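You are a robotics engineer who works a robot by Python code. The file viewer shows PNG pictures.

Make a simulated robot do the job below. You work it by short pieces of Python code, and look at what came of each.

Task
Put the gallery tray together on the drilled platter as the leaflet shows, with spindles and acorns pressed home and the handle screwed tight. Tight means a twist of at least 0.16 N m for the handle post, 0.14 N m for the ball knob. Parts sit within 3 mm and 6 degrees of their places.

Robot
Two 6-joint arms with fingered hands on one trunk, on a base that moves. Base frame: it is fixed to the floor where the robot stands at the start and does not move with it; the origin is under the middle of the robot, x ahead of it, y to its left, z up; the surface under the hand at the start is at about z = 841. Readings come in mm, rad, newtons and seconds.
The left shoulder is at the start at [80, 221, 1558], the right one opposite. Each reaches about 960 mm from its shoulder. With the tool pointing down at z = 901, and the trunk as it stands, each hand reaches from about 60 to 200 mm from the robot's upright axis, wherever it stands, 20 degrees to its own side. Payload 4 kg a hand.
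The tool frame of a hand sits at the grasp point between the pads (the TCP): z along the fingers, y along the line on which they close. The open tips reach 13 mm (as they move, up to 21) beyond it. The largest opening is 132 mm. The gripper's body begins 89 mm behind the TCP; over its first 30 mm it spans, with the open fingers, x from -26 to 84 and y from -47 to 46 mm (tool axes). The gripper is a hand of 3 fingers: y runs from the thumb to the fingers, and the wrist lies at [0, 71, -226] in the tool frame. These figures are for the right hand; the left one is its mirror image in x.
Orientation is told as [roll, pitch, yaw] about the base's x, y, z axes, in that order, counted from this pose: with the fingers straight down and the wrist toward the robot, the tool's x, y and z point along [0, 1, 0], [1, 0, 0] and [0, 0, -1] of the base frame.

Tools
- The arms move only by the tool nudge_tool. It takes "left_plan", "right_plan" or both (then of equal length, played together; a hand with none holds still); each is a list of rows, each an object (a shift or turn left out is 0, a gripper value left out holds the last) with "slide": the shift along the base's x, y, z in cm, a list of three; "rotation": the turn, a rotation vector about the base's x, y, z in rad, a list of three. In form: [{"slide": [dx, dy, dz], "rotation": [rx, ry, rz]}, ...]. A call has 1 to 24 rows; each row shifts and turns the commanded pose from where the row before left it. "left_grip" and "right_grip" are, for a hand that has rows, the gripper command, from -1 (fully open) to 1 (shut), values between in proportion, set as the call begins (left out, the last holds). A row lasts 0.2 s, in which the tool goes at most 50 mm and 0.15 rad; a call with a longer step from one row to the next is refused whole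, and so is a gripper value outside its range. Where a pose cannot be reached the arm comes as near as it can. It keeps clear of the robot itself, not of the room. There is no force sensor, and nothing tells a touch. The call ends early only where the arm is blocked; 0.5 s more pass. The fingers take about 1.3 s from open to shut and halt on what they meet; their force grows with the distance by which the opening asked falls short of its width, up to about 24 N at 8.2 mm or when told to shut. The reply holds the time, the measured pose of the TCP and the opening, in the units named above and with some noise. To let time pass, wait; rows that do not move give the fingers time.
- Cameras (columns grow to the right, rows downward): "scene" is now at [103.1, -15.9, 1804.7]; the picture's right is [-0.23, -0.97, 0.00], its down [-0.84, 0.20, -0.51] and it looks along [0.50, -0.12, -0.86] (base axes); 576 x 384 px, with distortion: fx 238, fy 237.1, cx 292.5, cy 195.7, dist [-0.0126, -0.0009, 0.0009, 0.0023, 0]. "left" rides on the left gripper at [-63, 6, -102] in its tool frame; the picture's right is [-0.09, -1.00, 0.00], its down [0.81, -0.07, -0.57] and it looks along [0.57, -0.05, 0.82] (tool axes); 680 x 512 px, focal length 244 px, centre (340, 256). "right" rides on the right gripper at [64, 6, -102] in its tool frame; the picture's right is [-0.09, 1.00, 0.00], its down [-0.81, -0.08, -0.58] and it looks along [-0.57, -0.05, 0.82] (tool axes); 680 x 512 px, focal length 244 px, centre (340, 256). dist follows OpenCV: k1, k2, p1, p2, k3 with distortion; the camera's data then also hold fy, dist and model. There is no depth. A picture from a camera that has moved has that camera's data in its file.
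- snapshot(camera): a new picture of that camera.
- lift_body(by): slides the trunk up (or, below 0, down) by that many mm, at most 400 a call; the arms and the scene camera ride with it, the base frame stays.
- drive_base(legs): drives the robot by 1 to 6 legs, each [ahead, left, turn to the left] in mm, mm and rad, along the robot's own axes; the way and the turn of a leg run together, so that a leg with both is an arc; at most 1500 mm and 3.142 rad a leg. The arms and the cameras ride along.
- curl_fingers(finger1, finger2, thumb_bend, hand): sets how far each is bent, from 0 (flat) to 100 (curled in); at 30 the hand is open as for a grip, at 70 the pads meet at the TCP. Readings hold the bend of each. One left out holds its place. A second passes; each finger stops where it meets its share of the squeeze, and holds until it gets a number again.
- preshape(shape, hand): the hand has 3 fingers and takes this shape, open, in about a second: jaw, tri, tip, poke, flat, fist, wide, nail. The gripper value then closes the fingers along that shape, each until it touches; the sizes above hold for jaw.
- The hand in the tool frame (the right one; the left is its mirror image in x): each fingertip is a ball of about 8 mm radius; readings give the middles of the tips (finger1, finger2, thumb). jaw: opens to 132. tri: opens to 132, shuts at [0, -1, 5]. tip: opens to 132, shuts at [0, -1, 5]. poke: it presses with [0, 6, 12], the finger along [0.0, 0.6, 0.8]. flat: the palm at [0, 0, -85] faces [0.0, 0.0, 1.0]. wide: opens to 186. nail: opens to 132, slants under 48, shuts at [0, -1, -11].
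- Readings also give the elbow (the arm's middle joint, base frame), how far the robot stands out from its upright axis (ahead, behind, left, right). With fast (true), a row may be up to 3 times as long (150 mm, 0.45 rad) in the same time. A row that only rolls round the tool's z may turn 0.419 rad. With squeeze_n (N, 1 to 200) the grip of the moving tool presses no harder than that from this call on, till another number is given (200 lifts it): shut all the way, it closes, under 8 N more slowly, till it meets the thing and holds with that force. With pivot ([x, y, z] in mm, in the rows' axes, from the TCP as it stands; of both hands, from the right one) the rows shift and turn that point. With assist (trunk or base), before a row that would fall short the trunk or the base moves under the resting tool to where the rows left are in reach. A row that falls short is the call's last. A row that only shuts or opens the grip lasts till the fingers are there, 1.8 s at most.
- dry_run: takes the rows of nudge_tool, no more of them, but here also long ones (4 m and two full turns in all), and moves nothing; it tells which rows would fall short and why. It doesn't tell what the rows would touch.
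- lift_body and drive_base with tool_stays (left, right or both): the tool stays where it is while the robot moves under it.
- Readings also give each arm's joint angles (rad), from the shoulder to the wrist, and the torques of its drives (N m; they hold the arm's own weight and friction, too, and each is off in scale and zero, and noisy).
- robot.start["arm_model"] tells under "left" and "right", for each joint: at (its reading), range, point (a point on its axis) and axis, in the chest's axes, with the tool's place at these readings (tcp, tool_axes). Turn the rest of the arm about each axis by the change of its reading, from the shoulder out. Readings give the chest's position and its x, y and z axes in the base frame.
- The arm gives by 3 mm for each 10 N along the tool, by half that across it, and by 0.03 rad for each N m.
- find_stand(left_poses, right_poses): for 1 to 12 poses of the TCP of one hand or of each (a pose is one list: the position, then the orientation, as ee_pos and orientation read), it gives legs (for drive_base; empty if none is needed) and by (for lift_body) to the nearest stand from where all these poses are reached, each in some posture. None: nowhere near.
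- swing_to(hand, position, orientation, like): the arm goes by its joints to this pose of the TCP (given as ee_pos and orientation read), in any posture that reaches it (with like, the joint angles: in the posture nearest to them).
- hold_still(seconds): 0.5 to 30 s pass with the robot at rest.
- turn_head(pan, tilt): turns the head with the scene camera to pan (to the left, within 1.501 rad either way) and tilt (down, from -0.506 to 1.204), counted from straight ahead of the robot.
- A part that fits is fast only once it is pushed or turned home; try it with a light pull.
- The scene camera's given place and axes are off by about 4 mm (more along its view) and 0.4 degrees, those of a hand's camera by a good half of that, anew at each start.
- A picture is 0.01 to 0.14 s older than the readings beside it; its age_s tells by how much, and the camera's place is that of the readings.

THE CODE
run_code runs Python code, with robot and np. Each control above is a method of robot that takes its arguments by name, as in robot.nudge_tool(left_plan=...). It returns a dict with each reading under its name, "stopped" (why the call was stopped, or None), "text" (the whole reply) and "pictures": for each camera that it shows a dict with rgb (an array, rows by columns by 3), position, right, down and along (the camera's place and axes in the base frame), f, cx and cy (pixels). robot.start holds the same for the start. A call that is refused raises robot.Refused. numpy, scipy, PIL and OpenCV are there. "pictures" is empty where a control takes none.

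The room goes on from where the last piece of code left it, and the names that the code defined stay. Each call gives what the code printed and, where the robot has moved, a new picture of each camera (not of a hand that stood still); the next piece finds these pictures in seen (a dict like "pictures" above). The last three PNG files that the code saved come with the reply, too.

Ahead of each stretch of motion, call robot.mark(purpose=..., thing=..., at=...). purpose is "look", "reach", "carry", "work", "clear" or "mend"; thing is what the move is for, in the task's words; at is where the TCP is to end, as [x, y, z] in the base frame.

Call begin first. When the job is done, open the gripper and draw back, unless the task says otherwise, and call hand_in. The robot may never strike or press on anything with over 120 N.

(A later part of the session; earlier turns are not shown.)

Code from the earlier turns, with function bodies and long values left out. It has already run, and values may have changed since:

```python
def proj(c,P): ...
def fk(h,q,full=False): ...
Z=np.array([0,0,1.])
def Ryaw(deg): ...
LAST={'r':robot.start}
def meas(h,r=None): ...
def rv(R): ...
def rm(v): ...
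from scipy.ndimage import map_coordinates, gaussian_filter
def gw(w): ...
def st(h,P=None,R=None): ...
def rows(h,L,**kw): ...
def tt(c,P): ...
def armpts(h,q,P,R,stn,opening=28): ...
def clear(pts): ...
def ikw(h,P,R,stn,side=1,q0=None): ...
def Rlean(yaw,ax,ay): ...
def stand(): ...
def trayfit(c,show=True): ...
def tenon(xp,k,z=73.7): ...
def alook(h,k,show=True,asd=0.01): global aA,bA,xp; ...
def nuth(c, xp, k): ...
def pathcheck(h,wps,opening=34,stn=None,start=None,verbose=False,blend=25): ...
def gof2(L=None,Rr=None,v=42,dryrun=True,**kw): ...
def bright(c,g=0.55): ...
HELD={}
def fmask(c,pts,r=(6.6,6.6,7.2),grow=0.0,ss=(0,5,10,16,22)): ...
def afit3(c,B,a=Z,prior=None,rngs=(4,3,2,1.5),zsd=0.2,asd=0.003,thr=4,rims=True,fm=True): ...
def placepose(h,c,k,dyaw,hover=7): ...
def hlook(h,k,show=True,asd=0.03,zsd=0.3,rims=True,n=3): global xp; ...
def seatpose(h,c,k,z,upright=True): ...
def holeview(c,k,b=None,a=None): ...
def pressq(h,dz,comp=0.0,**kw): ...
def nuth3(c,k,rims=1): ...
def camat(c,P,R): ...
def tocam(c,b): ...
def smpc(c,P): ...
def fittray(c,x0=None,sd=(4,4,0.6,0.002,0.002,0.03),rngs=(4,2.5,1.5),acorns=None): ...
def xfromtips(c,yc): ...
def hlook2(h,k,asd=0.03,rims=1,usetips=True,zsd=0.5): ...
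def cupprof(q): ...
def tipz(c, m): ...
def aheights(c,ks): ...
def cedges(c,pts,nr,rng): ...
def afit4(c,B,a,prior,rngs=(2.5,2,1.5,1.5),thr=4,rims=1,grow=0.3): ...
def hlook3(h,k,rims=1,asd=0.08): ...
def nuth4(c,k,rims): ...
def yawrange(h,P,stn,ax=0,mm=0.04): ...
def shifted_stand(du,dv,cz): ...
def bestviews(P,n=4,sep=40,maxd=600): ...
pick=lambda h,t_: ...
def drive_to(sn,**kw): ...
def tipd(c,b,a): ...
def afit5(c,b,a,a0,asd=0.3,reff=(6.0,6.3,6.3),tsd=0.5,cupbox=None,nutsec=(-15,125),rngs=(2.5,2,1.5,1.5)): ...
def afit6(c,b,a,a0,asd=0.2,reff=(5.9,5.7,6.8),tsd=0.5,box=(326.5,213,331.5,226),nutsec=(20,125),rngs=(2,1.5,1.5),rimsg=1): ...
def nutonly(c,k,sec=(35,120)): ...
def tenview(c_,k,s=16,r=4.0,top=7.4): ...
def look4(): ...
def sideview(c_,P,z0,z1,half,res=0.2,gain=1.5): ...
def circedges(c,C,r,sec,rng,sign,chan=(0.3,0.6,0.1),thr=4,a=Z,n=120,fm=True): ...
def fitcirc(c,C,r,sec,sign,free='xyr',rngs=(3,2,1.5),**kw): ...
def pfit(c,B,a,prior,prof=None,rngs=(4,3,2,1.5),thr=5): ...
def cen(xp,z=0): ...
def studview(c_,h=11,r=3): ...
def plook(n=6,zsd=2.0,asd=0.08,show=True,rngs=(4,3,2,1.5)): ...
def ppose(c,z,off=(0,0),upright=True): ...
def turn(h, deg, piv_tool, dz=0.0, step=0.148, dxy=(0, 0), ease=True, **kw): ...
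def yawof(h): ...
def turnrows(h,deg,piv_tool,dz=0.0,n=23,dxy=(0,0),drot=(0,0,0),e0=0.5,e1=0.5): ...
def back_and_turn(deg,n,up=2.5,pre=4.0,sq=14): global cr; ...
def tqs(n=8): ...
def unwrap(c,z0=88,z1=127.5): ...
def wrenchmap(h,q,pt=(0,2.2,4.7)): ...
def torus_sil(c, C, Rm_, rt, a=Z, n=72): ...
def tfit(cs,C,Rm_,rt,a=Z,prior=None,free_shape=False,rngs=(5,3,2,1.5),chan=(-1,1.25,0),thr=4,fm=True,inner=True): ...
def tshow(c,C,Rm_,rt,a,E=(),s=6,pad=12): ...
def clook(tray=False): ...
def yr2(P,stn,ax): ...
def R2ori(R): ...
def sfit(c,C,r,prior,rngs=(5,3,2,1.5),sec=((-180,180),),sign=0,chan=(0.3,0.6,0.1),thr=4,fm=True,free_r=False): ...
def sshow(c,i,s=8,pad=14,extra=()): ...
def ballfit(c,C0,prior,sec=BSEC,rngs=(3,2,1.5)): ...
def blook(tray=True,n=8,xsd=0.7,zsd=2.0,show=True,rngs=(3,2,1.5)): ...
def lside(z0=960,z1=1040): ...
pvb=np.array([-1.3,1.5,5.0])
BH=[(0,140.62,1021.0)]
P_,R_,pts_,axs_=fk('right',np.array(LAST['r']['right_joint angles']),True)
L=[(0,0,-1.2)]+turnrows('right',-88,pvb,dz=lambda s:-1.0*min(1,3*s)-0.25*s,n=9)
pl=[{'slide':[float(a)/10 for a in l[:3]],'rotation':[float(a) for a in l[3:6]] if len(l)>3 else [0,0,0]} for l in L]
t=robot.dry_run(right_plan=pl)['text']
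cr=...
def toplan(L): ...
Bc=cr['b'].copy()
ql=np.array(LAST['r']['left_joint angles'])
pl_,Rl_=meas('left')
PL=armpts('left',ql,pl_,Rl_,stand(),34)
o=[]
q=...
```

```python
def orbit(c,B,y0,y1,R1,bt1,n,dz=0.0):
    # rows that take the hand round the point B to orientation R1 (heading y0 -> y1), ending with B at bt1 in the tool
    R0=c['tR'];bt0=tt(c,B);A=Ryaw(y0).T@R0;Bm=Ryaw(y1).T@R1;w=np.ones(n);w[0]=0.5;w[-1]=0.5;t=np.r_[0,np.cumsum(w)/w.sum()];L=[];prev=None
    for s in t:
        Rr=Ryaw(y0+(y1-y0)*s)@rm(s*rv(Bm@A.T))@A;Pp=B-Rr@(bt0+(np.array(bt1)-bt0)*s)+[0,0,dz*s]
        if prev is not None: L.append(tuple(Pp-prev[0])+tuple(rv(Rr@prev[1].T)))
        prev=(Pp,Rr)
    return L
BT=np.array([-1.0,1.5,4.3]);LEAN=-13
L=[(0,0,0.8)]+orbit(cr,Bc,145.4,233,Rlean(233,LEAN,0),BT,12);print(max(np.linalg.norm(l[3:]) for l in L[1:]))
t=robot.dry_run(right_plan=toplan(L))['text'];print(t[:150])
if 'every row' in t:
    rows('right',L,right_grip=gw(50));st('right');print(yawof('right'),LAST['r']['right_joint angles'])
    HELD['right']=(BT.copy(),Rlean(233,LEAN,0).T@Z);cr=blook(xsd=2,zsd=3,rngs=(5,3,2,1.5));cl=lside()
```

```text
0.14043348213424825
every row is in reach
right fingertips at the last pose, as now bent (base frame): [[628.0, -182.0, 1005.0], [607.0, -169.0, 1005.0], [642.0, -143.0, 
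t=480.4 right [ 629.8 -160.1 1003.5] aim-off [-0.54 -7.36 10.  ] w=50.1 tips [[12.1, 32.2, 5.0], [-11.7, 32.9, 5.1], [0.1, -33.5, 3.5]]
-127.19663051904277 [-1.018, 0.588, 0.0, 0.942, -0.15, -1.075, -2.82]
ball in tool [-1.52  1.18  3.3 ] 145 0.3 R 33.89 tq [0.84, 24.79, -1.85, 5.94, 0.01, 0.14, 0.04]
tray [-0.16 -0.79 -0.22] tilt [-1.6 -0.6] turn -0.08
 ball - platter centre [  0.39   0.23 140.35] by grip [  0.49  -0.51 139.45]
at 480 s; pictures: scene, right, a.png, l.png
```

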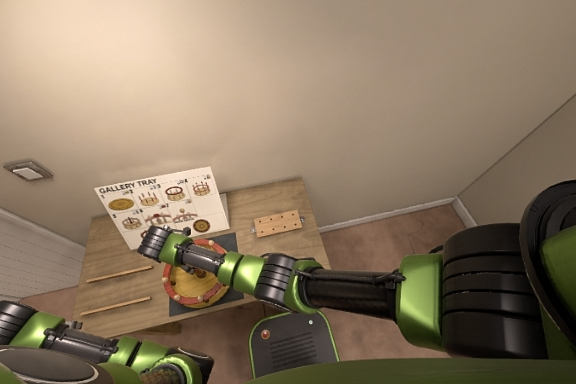

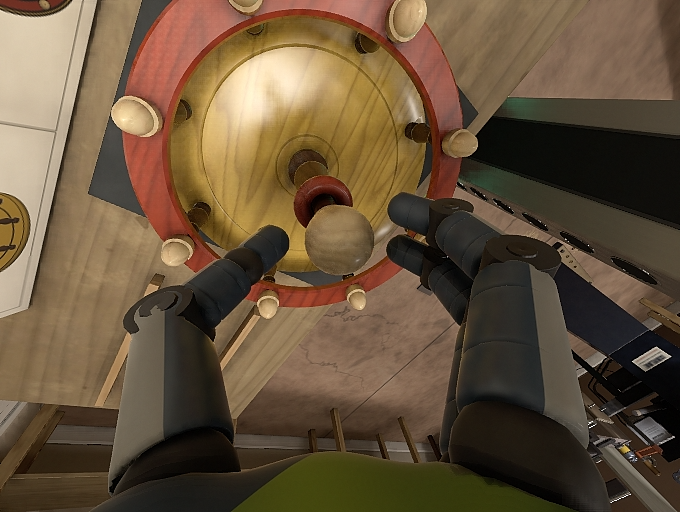

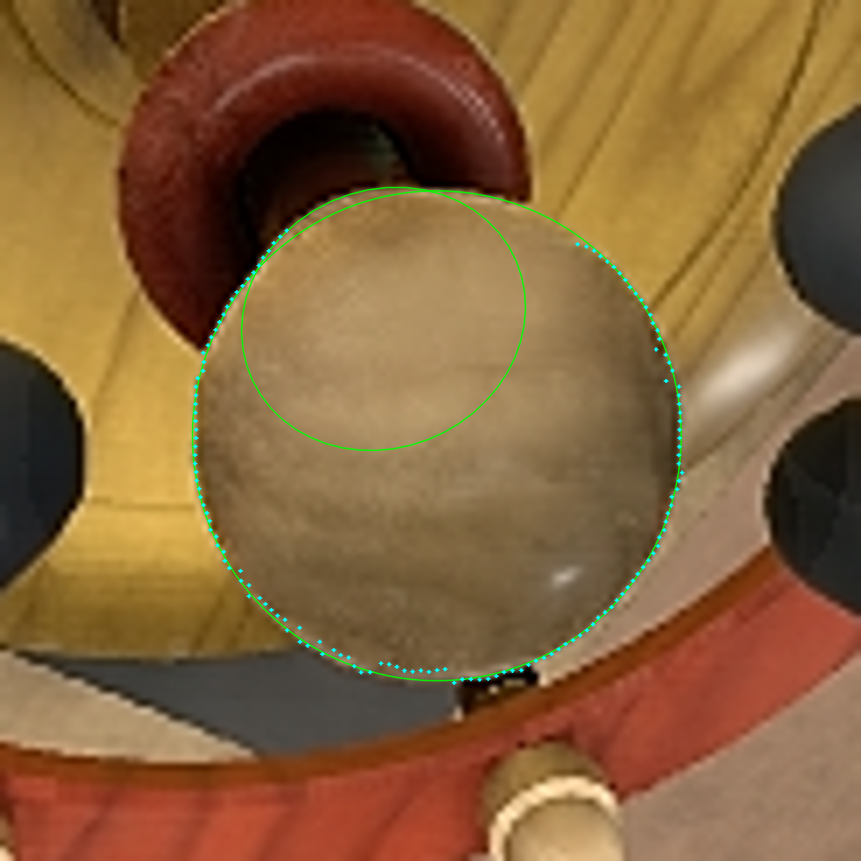

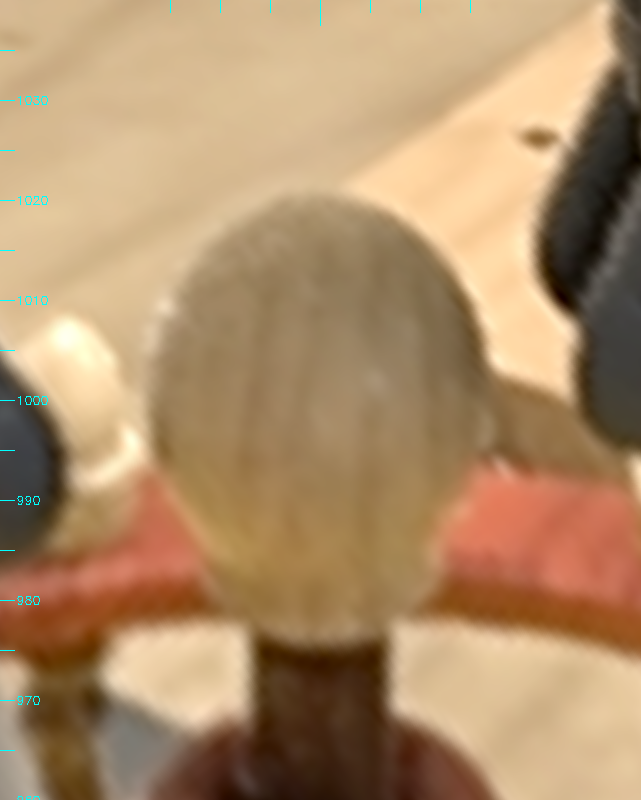

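```python
def neckz(cl):
    # height of the neck's lower edge over the platter as the still left camera sees it, and the collar's lower edge as a reference
    CL=cen(cl['xp']);d=CL[:2]-cl['position'][:2];d/=np.linalg.norm(d);e=np.array([d[1],-d[0],0]);out=[]
    for z0,z1,sg,ch in ((968,980,1,(0.3,0.6,0.1)),):
        zs=np.arange(z0,z1,0.05);W=np.array([[np.r_[CL[:2],z]+x*e for z in zs] for x in np.arange(-3,3.1,0.5)]);uv=proj(cl,W.reshape(-1,3)).reshape(len(W),-1,2)
        g=map_coordinates(cl['rgb'].astype(float)@np.array(ch),[uv[...,1],uv[...,0]],order=3).mean(0);dg=sg*(g[20:]-g[:-20]);out.append(zs[10:-10][dg.argmax()])
    return round(float(out[0]),2)
HELD['right']=(tt(cr,cr['b']),cr['tR'].T@Z);pvb=np.array([-1.4,1.3,3.5]);BH.append((88,140.35,neckz(cl)));print(BH)
def stroke(deg,n,pre=1.5,sq=12,close=True,pitch=1.0):
    L=([(0,0,0)] if close else [])+turnrows('right',-deg,pvb,dz=lambda s:-pre*min(1,s*n/3)-pitch*deg/360*s,n=n)
    t=robot.dry_run(right_plan=toplan(L))['text']
    if 'every row' not in t: print(t[:400]);return False
    kw=dict(right_grip=1,squeeze_n=sq) if close else {}
    try: rows('right',L,**kw)
    except robot.Refused as e:
        print('refused:',str(e)[:200]);return False
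    st('right');print('yaw',round(yawof('right'),1),LAST['r']['right_joint angles']);return True
ok=stroke(326,23)
if ok: cr=blook(xsd=1.5,zsd=3,rngs=(4,3,2,1.5));cl=lside();print(neckz(cl))
```

```text
[(0, 140.62, 1021.0), (88, 140.35, 975.5)]
t=486.6 right [ 629.7 -156.8 1003.1] aim-off [ 0.2  -5.23 12.01] w=27.8 tips [[11.9, 19.2, 6.1], [-11.7, 20.5, 5.1], [-0.3, -21.9, 2.9]]
yaw -93.0 [-1.0, 0.595, 0.0, 0.925, 0.171, -1.075, 2.766]
ball in tool [-0.85  1.65  2.08] 99 0.32 R 22.4 tq [-1.11, 24.51, -1.72, 5.87, 0.44, 0.21, 0.36]
tray [ 0.44 -0.06  0.21] tilt [-1.4 -0.4] turn 0.08
 ball - platter centre [  0.43   0.52 139.97] by grip [ -0.24   0.74 138.68]
974.6
at 487 s; pictures: scene, right, a.png, l.png
```

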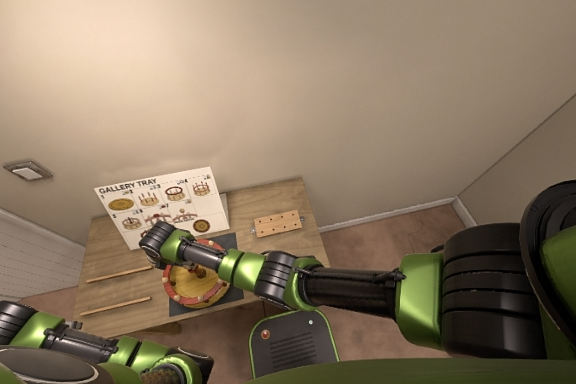

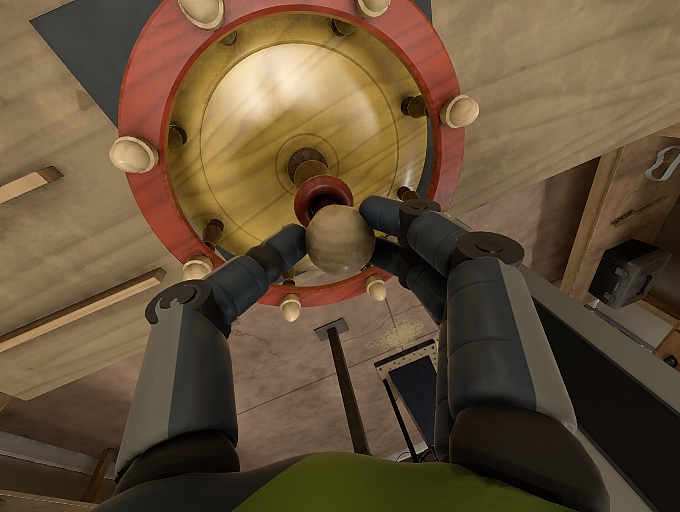

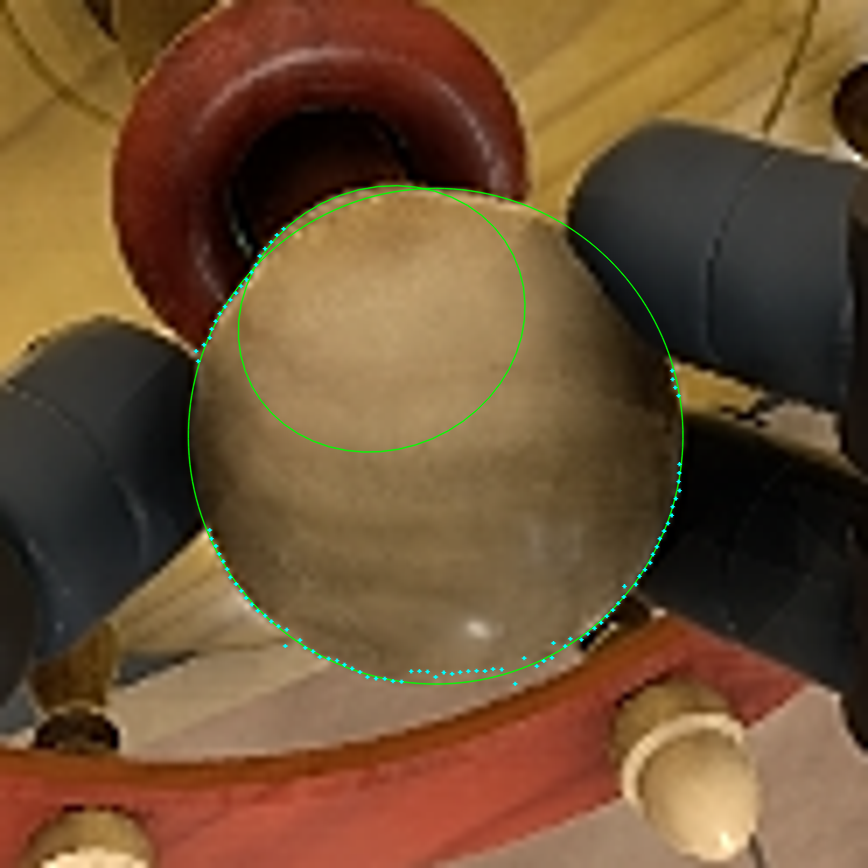

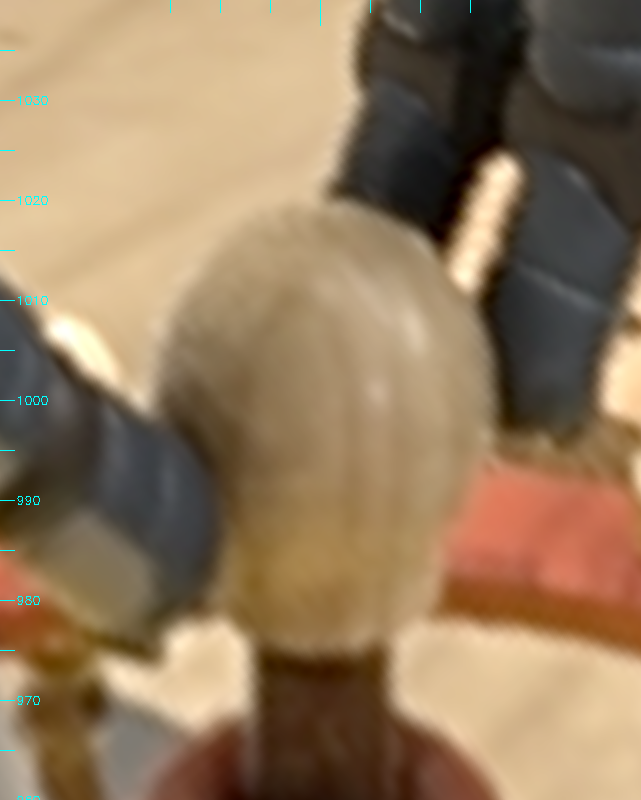

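```python
BH.append((414,139.97,974.6));HELD['right']=(tt(cr,cr['b']),cr['tR'].T@Z)
def bback(up):
    global cr,cl
    A=(233-yawof('right'))%360
    L=[(0,0,up)]+turnrows('right',A,pvb,n=18);t=robot.dry_run(right_plan=toplan(L))['text']
    if 'every row' not in t: print(t[:400]);return False
    rows('right',L,right_grip=gw(50));st('right');HELD['right']=(np.array([-1.3,1.3,3.8]),HELD['right'][1])
    cr=blook(xsd=2,zsd=3,rngs=(5,3,2,1.5),show=False);cl=lside();print('neck',neckz(cl));e=tt(cr,cr['b']);HELD['right']=(e,cr['tR'].T@Z)
    return bool(abs(e[0]+1)<2 and abs(e[1]-1.4)<2 and abs(e[2]-4)<2.5)
if bback(2.0) and stroke(326,23):
    cr=blook(xsd=1.5,zsd=3,rngs=(4,3,2,1.5));cl=lside();print('neck',neckz(cl))
```

```text
t=491.0 right [ 630.4 -158.4 1003.7] aim-off [ 0.06 -5.65 10.61] w=49.2 tips [[11.9, 33.2, 4.6], [-12.0, 32.7, 4.5], [-0.2, -34.4, 3.9]]
ball in tool [-0.96  1.24  3.58] 144 0.29 R 34.51 tq [1.15, 23.93, -2.25, 5.92, 0.05, 0.09, 0.04]
tray [ 0.47 -0.11 -0.06] tilt [-1.1 -0.1] turn -0.05
 ball - platter centre [  0.51   0.08 139.52] by grip [  0.17   0.2  139.32]
neck 974.7
t=497.5 right [ 628.7 -157.9 1003.6] aim-off [-0.8  -6.32 12.91] w=26.9 tips [[11.8, 20.0, 5.5], [-12.2, 21.8, 4.5], [-0.4, -21.8, 3.5]]
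yaw -93.0 [-1.0, 0.593, 0.0, 0.929, 0.166, -1.075, 2.765]
ball in tool [-1.05  2.17  3.34] 102 0.27 R 22.86 tq [1.11, 23.98, -1.59, 5.99, -0.09, -0.19, 0.19]
tray [-0.02 -0.82  0.44] tilt [-1.6 -0.1] turn -0.01
 ball - platter centre [  0.63   0.07 139.22] by grip [  0.77   0.91 138.79]
neck 973.85
at 497 s; pictures: scene, a.png, l.png
```

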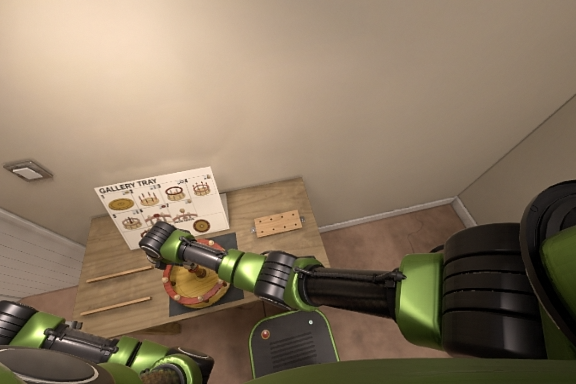

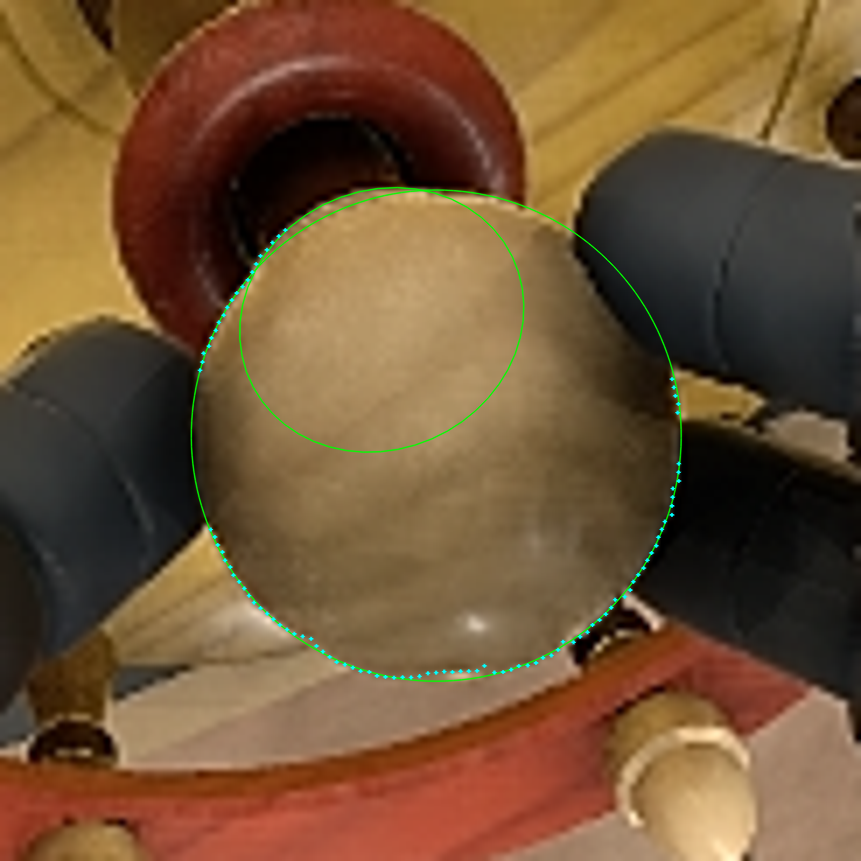

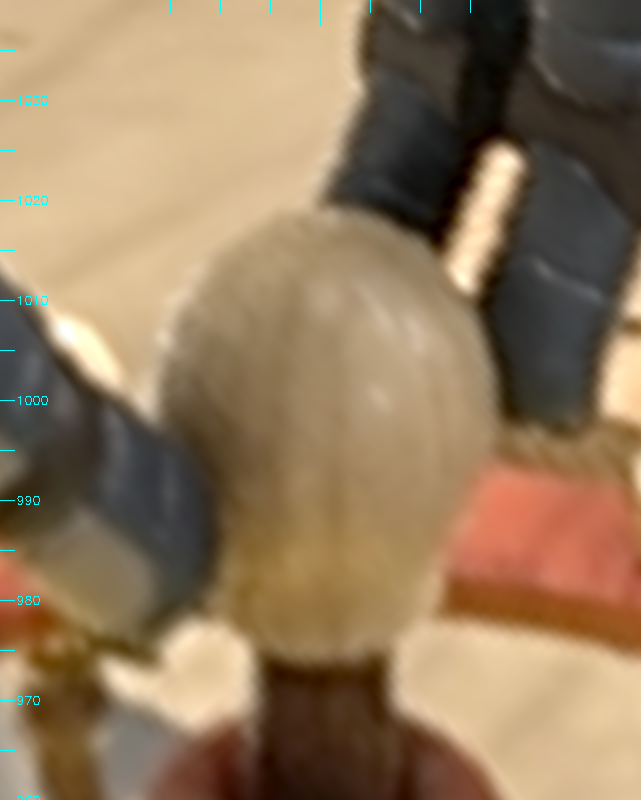

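```python
BH.append((740,139.22,973.85))
if bback(2.2) and stroke(230,17,pre=2.0):
    cr=blook(xsd=1.5,zsd=3,rngs=(4,3,2,1.5));cl=lside();print('neck',neckz(cl))
```

```text
t=501.9 right [ 631.6 -157.9 1006.1] aim-off [ 1.25 -5.14 13.21] w=51.0 tips [[12.2, 33.1, 4.8], [-12.6, 32.6, 4.7], [-0.4, -35.6, 3.6]]
ball in tool [-1.28  1.36  6.41] 145 0.31 R 35.04 tq [0.83, 24.1, -1.77, 6.11, 0.05, 0.16, 0.15]
tray [ 1.01 -0.26  0.4 ] tilt [-1.1 -0.2] turn -0.04
 ball - platter centre [  0.38   0.05 138.49] by grip [  0.75   0.58 141.02]
neck 973.9
t=506.9 right [ 626.8 -158.8 1005.4] aim-off [ 0.93 -6.54 15.15] w=27.6 tips [[11.7, 19.3, 4.1], [-12.2, 20.4, 5.2], [-0.2, -21.9, 2.1]]
yaw 2.9 [-0.988, 0.693, 0.0, 0.759, 0.422, -1.656, 1.119]
ball in tool [-0.79  1.49  5.29] 100 0.3 R 22.39 tq [0.63, 22.9, -1.73, 4.82, 0.34, -0.19, 0.27]
tray [ 1.31 -0.04  0.68] tilt [ 0.7 -1.1] turn 0.02
 ball - platter centre [ -0.17   0.35 138.74] by grip [ -0.01  -0.14 137.63]
neck 973.45
at 507 s; pictures: scene, right, a.png, l.png
```

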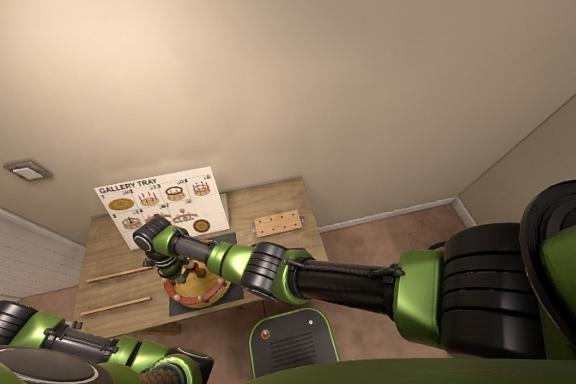

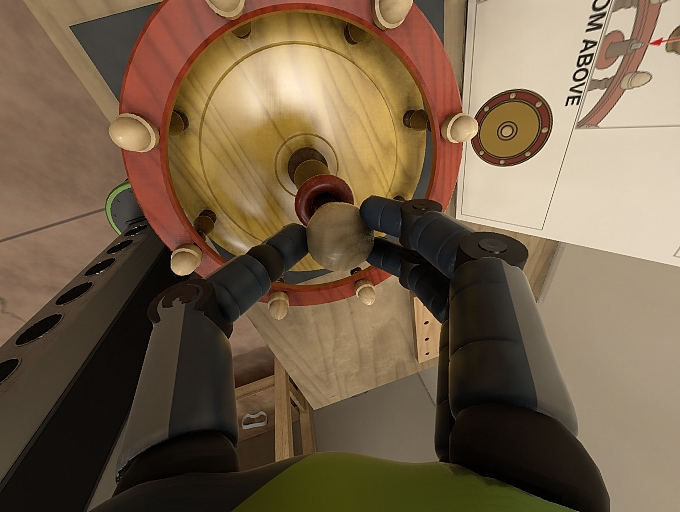

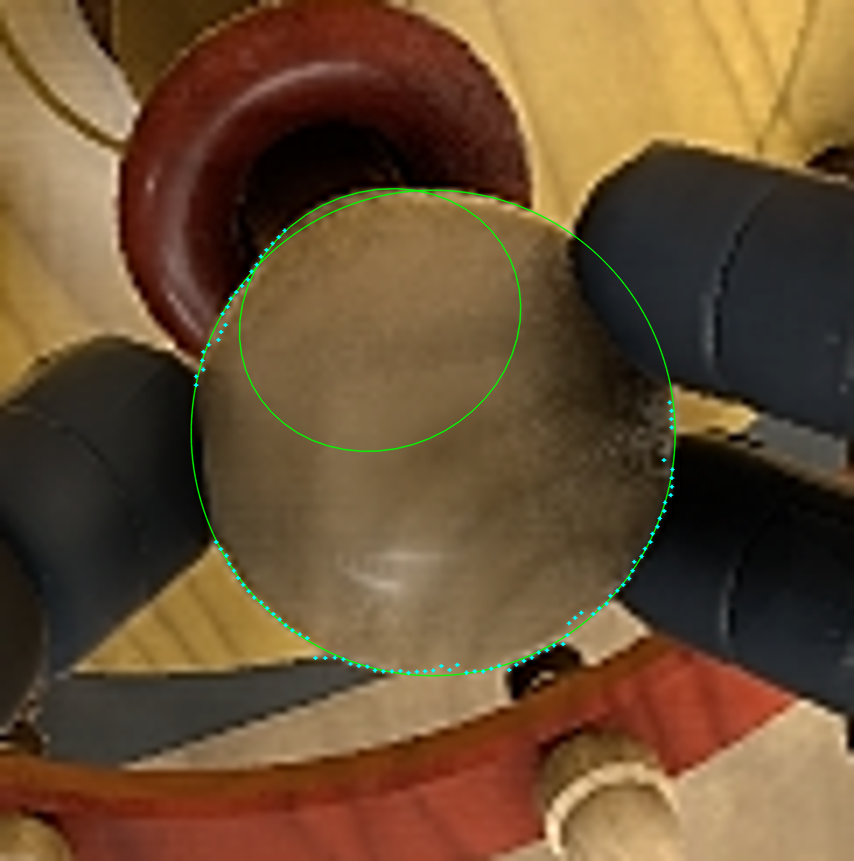

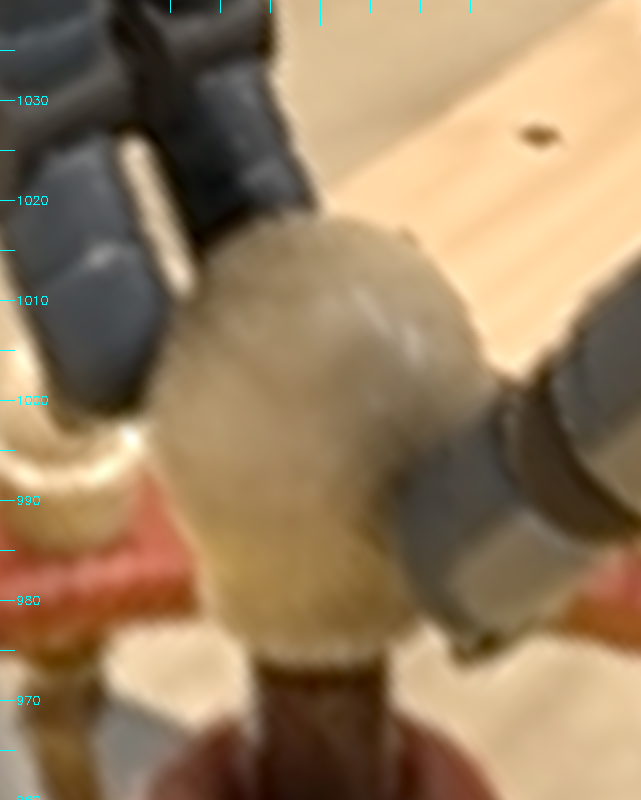

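```python
BH.append((970,138.74,973.45));HELD['right']=(tt(cr,cr['b']),cr['tR'].T@Z)
if stroke(96,8,pre=0.3,close=False):
    cr=blook(xsd=1.5,zsd=3,rngs=(4,3,2,1.5));cl=lside();print('neck',neckz(cl))
```

```text
t=509.1 right [ 629.5 -156.9 1004.5] aim-off [-0.02 -5.33 14.82] w=27.5 tips [[11.7, 19.3, 4.1], [-12.3, 20.0, 5.0], [-0.2, -21.9, 2.1]]
yaw -93.0 [-1.002, 0.592, 0.0, 0.934, 0.164, -1.077, 2.77]
ball in tool [-0.74  1.42  5.45] 98 0.23 R 22.29 tq [-0.03, 21.15, -1.36, 4.99, 0.18, -0.25, 0.39]
tray [ 0.25 -0.54  0.43] tilt [-1.7 -0. ] turn 0.08
 ball - platter centre [  0.31   0.15 138.1 ] by grip [  0.25   0.12 138.27]
neck 973.0
at 509 s; pictures: scene, right, a.png, l.png
```

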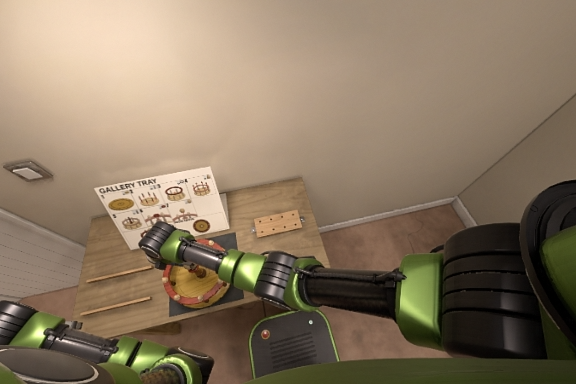

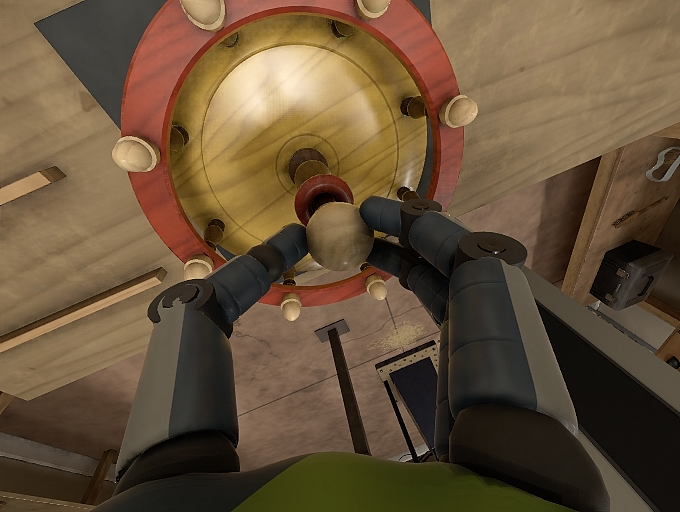

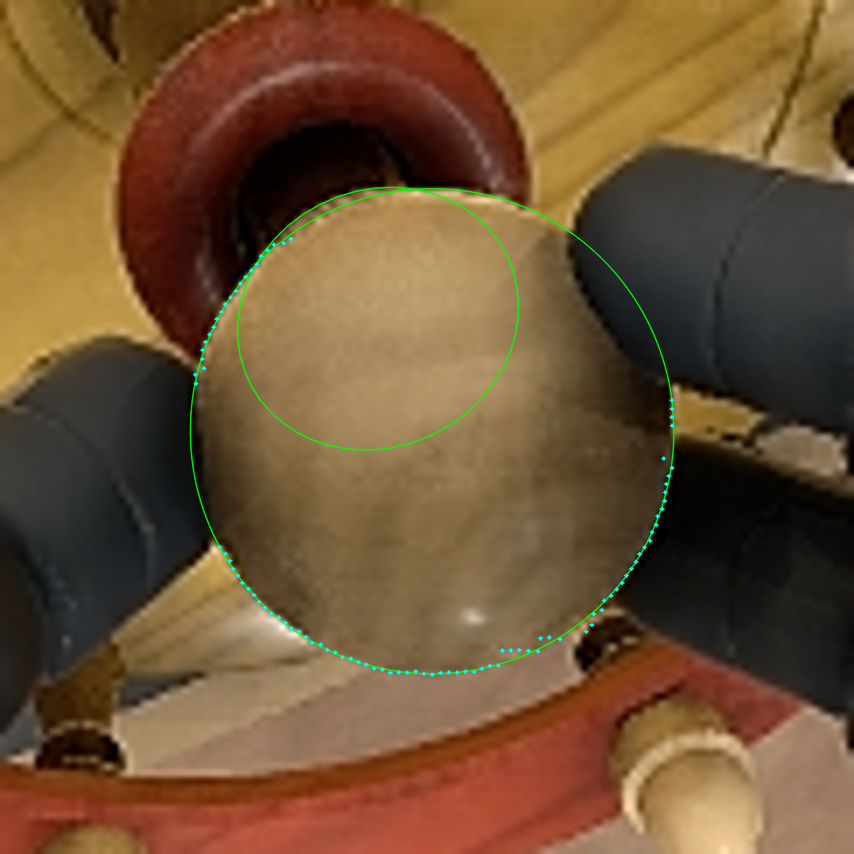

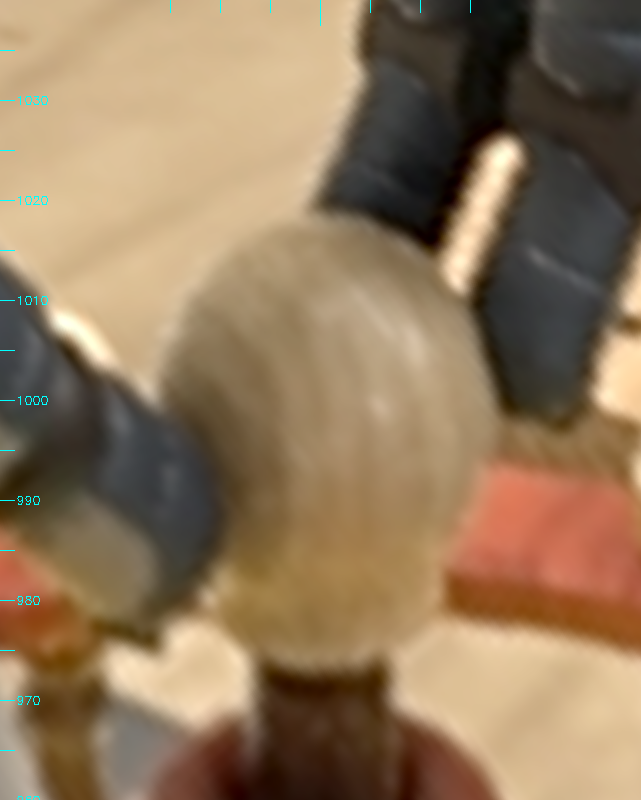

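```python
BH.append((1066,138.1,973.0));HELD['right']=(tt(cr,cr['b']),cr['tR'].T@Z)
if bback(1.0) and stroke(120,10,pre=2.5):
    cr=blook(xsd=2.5,zsd=3,rngs=(6,4,3,2,1.5));cl=lside();print('neck',neckz(cl))
```

```text
t=514.4 right [ 630.5 -159.7 1004.1] aim-off [ 0.14 -6.96 13.42] w=50.5 tips [[12.2, 33.4, 4.8], [-12.5, 31.9, 4.5], [0.3, -34.3, 4.1]]
ball in tool [-1.49  0.63  5.13] 145 0.3 R 34.37 tq [1.19, 24.5, -1.81, 5.83, 0.0, 0.14, 0.2]
tray [ 0.47 -0.28  0.47] tilt [-0.9  0. ] turn -0.09
 ball - platter centre [  0.43  -0.06 137.82] by grip [  0.36  -0.46 139.27]
neck 973.0
t=518.4 right [ 626.9 -162.9 1003.9] aim-off [-0.65 -6.94 16.05] w=28.6 tips [[12.1, 19.1, 4.4], [-11.3, 21.3, 4.4], [0.4, -22.6, 2.7]]
yaw 112.9 [-1.03, 0.716, 0.0, 0.712, -0.323, -1.773, -0.763]
ball in tool [-1.48  1.31  3.78] 102 0.29 R 22.94 tq [1.71, 23.97, -1.43, 4.61, -0.44, -0.32, 0.23]
tray [ 0.08 -0.47  0.39] tilt [-0.8  1.2] turn 0.01
 ball - platter centre [ -0.07  -0.41 138.11] by grip [  0.09  -0.74 136.64]
neck 972.8
at 518 s; pictures: scene, right, a.png, l.png
```

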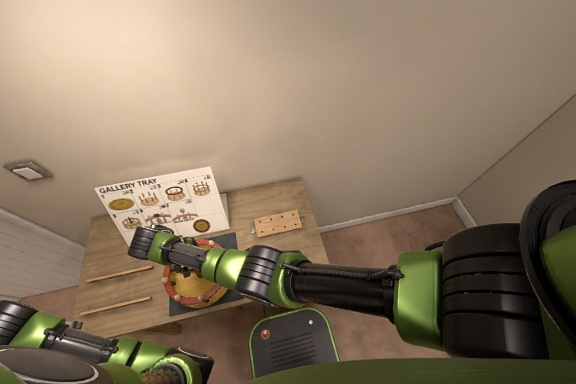

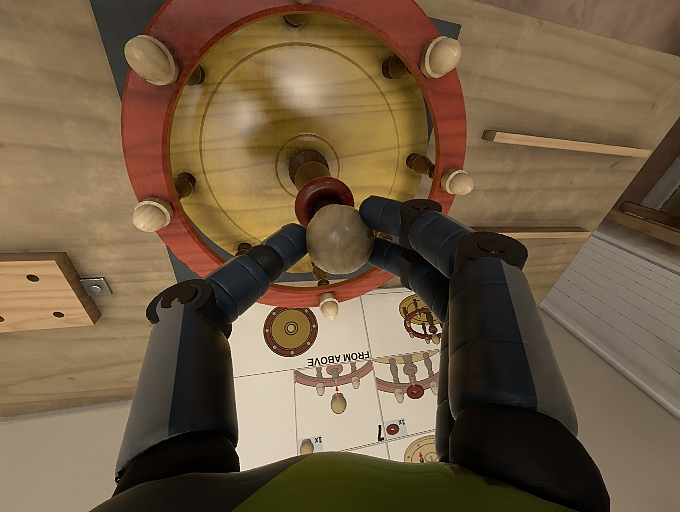

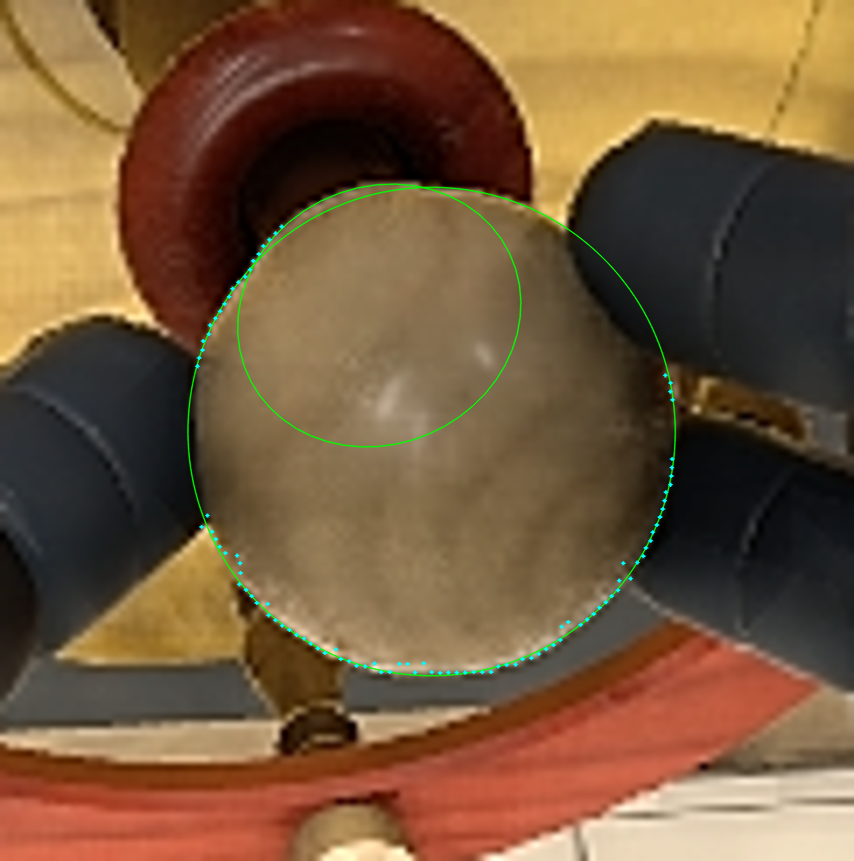

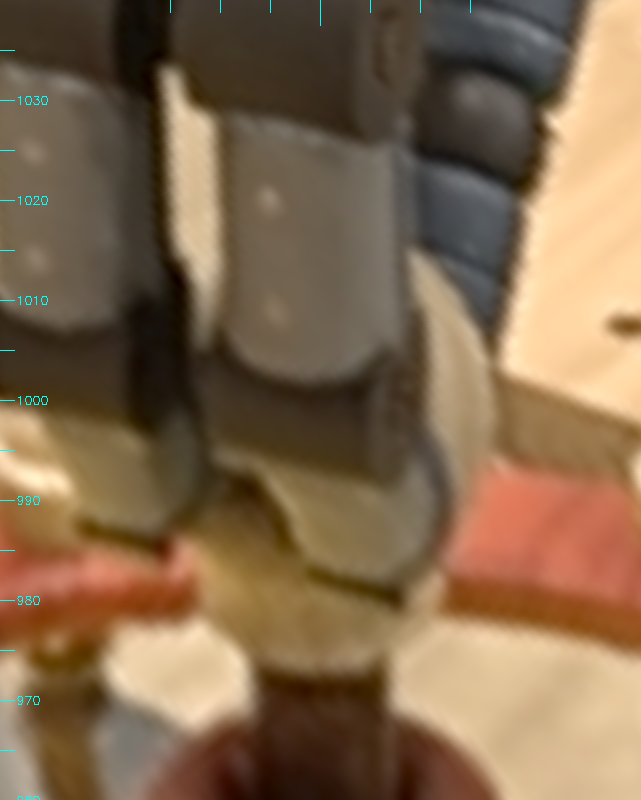

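```python
BH.append((1186,138.1,972.8));HELD['right']=(tt(cr,cr['b']),cr['tR'].T@Z)
if stroke(100,8,pre=0.2,close=False):
    cr=blook(xsd=2.5,zsd=3,rngs=(6,4,3,2,1.5));cl=lside();print('neck',neckz(cl))
```

```text
t=520.6 right [ 625.3 -158.8 1002.9] aim-off [-0.43 -6.17 15.53] w=28.7 tips [[12.1, 19.1, 4.4], [-11.3, 21.3, 4.4], [0.4, -22.6, 2.7]]
yaw 13.2 [-0.991, 0.717, 0.0, 0.705, 0.38, -1.703, 0.948]
ball in tool [-1.61  1.64  3.69] 103 0.29 R 22.94 tq [0.26, 21.18, -1.9, 4.04, 0.54, -0.26, 0.12]
tray [ 0.52 -1.12  0.93] tilt [ 0.2 -0. ] turn -0.17
 ball - platter centre [ -0.26   0.59 137.8 ] by grip [ -0.59   0.65 137.63]
neck 972.25
at 521 s; pictures: scene, right, a.png, l.png
```

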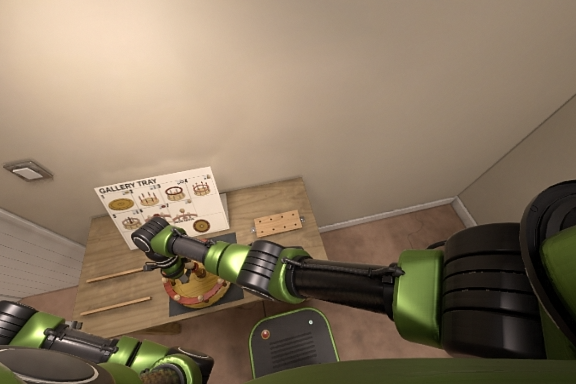

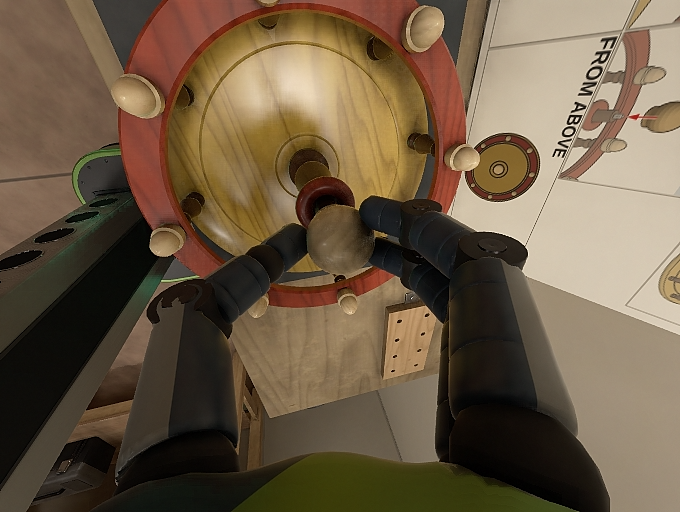

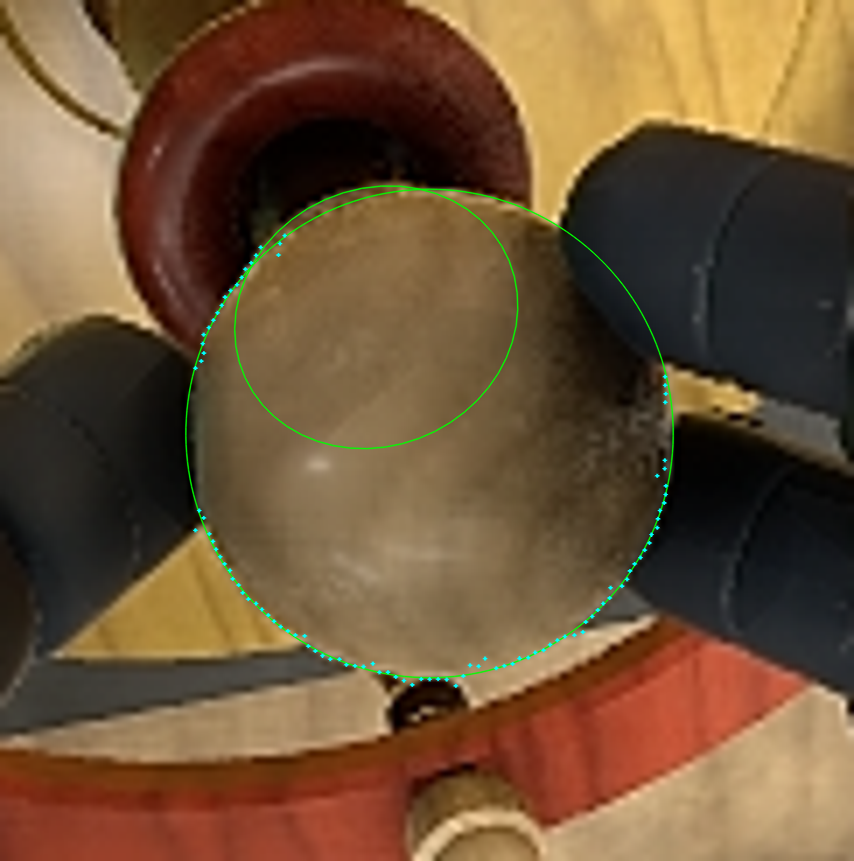

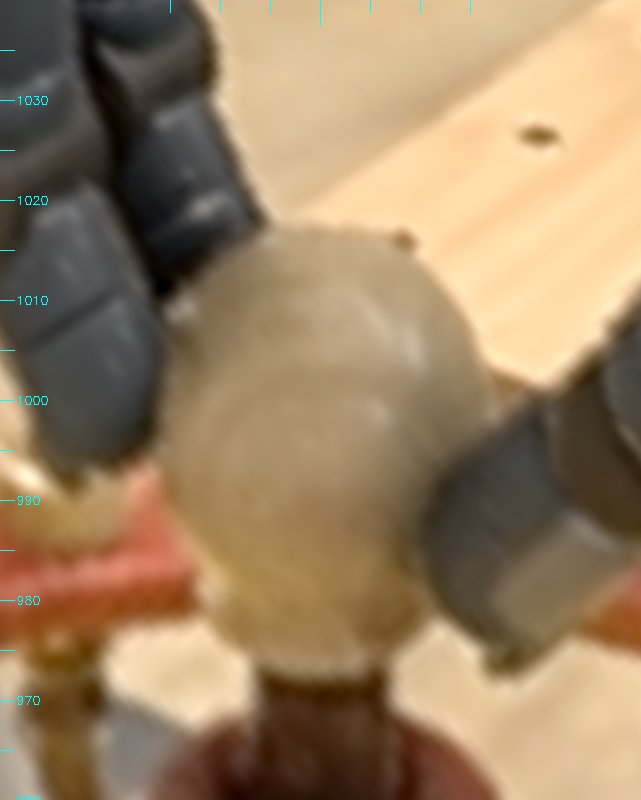

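```python
BH.append((1286,137.8,972.25));HELD['right']=(tt(cr,cr['b']),cr['tR'].T@Z)
if stroke(106,9,pre=0.0,close=False):
    cr=blook(xsd=2.5,zsd=3,rngs=(6,4,3,2,1.5));cl=lside();print('neck',neckz(cl))
```

```text
t=522.9 right [ 629.3 -158.9 1001.9] aim-off [-0.26 -7.32 14.83] w=28.5 tips [[12.1, 19.1, 4.4], [-11.3, 21.3, 4.4], [0.4, -22.6, 2.7]]
yaw -93.0 [-0.998, 0.595, 0.0, 0.923, 0.169, -1.07, 2.765]
ball in tool [-1.32  1.49  3.94] 100 0.29 R 22.94 tq [-0.53, 22.03, -1.52, 5.26, 0.33, 0.07, 0.37]
tray [-0.18 -1.07  0.17] tilt [-1.6  0.1] turn 0.03
 ball - platter centre [  0.5    0.35 137.37] by grip [  0.2    0.26 137.64]
neck 971.95
at 523 s; pictures: scene, right, a.png, l.png
```

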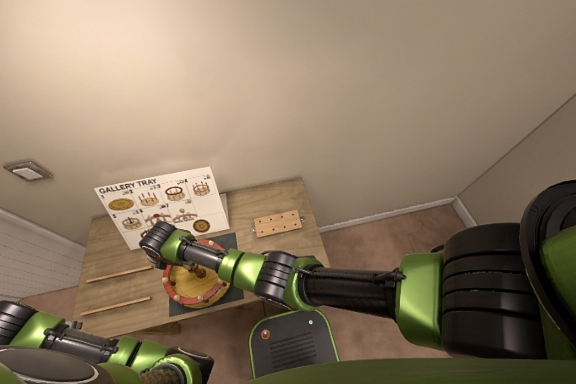

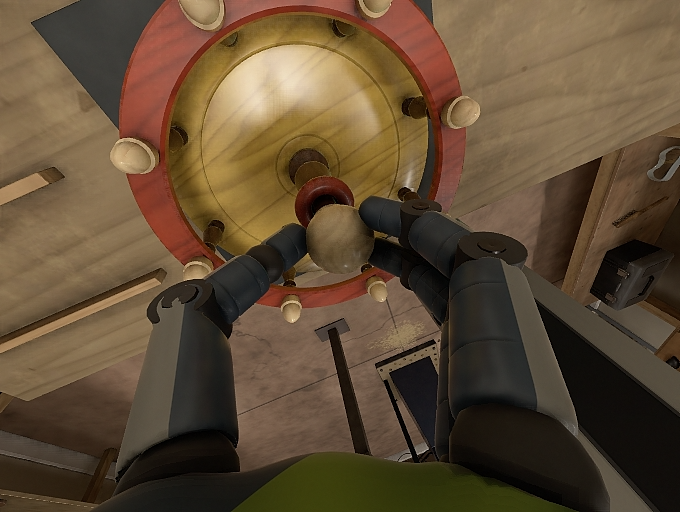

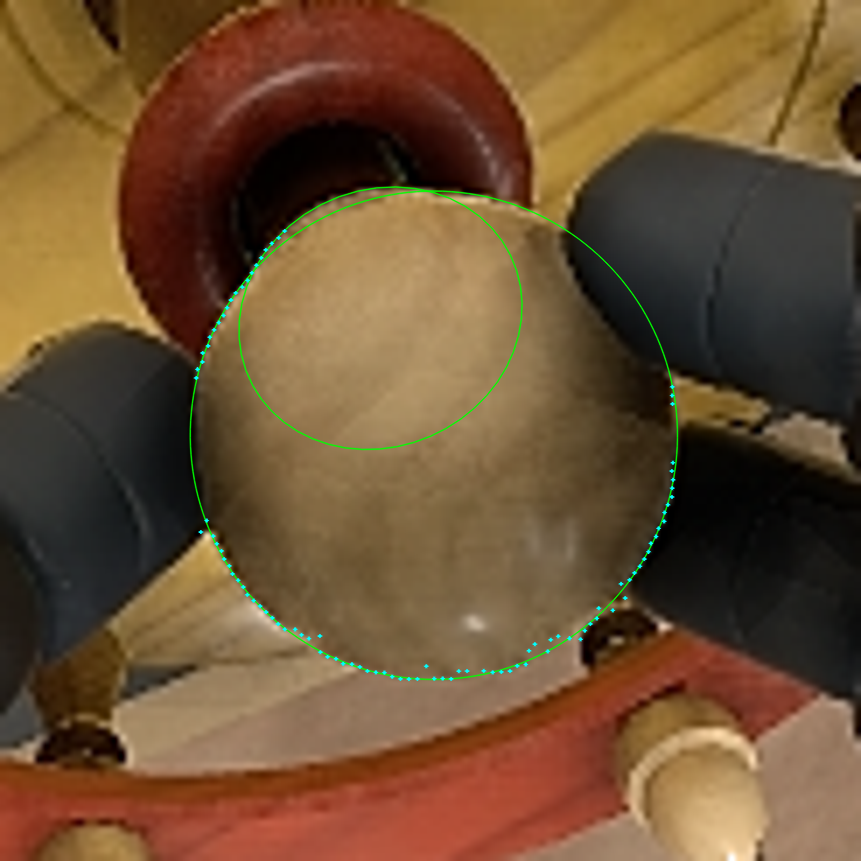

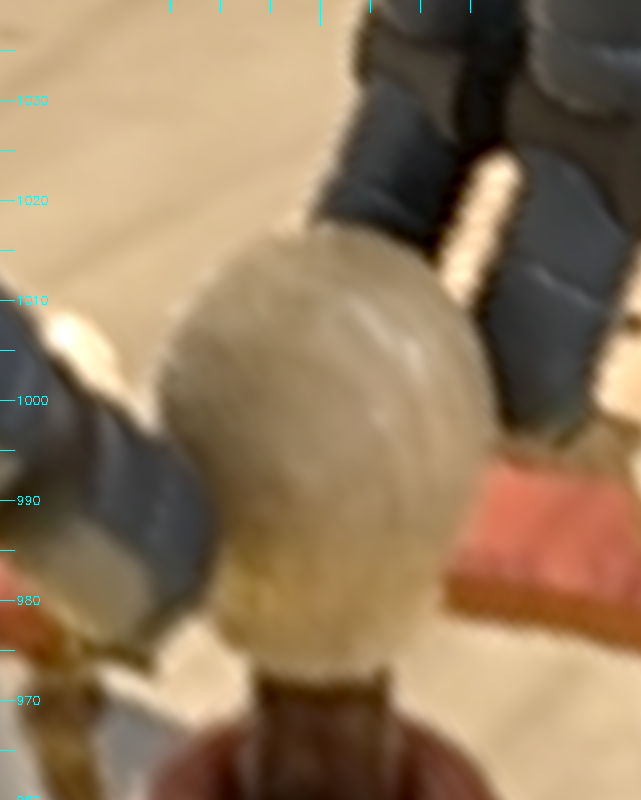

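```python
BH.append((1392,137.37,971.95));HELD['right']=(tt(cr,cr['b']),cr['tR'].T@Z)
if bback(2.2):
    c_open=cr;cl_open=cl
    if stroke(60,7,pre=3.0,sq=20):
        cr=blook(xsd=2.5,zsd=3,rngs=(6,4,3,2,1.5));cl=lside();print('neck',neckz(cl))
```

```text
t=527.3 right [ 630.3 -159.2 1003.4] aim-off [-0.1  -6.44 14.13] w=50.8 tips [[12.6, 33.3, 5.6], [-11.8, 32.9, 5.5], [-0.6, -33.9, 4.6]]
ball in tool [-0.35  1.09  5.76] 145 0.31 R 34.34 tq [1.49, 23.88, -1.58, 6.28, 0.08, 0.07, 0.16]
tray [-0.03 -1.2   0.34] tilt [-1.3  0.3] turn -0.04
 ball - platter centre [  0.38   0.08 136.75] by grip [ -0.23   0.85 138.7 ]
neck 972.1
t=530.5 right [ 630.1 -161.7 1001.7] aim-off [ 0.18 -6.51 15.59] w=27.1 tips [[11.8, 20.0, 4.6], [-12.1, 21.0, 4.8], [0.0, -21.6, 3.2]]
yaw 173.4 [-1.035, 0.641, 0.0, 0.843, -0.464, -1.388, -1.74]
ball in tool [-0.34  1.66  4.11] 99 0.29 R 22.55 tq [1.42, 21.33, -1.54, 4.6, -0.48, -0.48, 0.24]
tray [-0.33 -0.62  0.11] tilt [-1.1  0.7] turn 0.03
 ball - platter centre [  0.13  -0.78 137.24] by grip [  0.31  -0.79 135.5 ]
neck 971.95
at 531 s; pictures: scene, right, a.png, l.png
```

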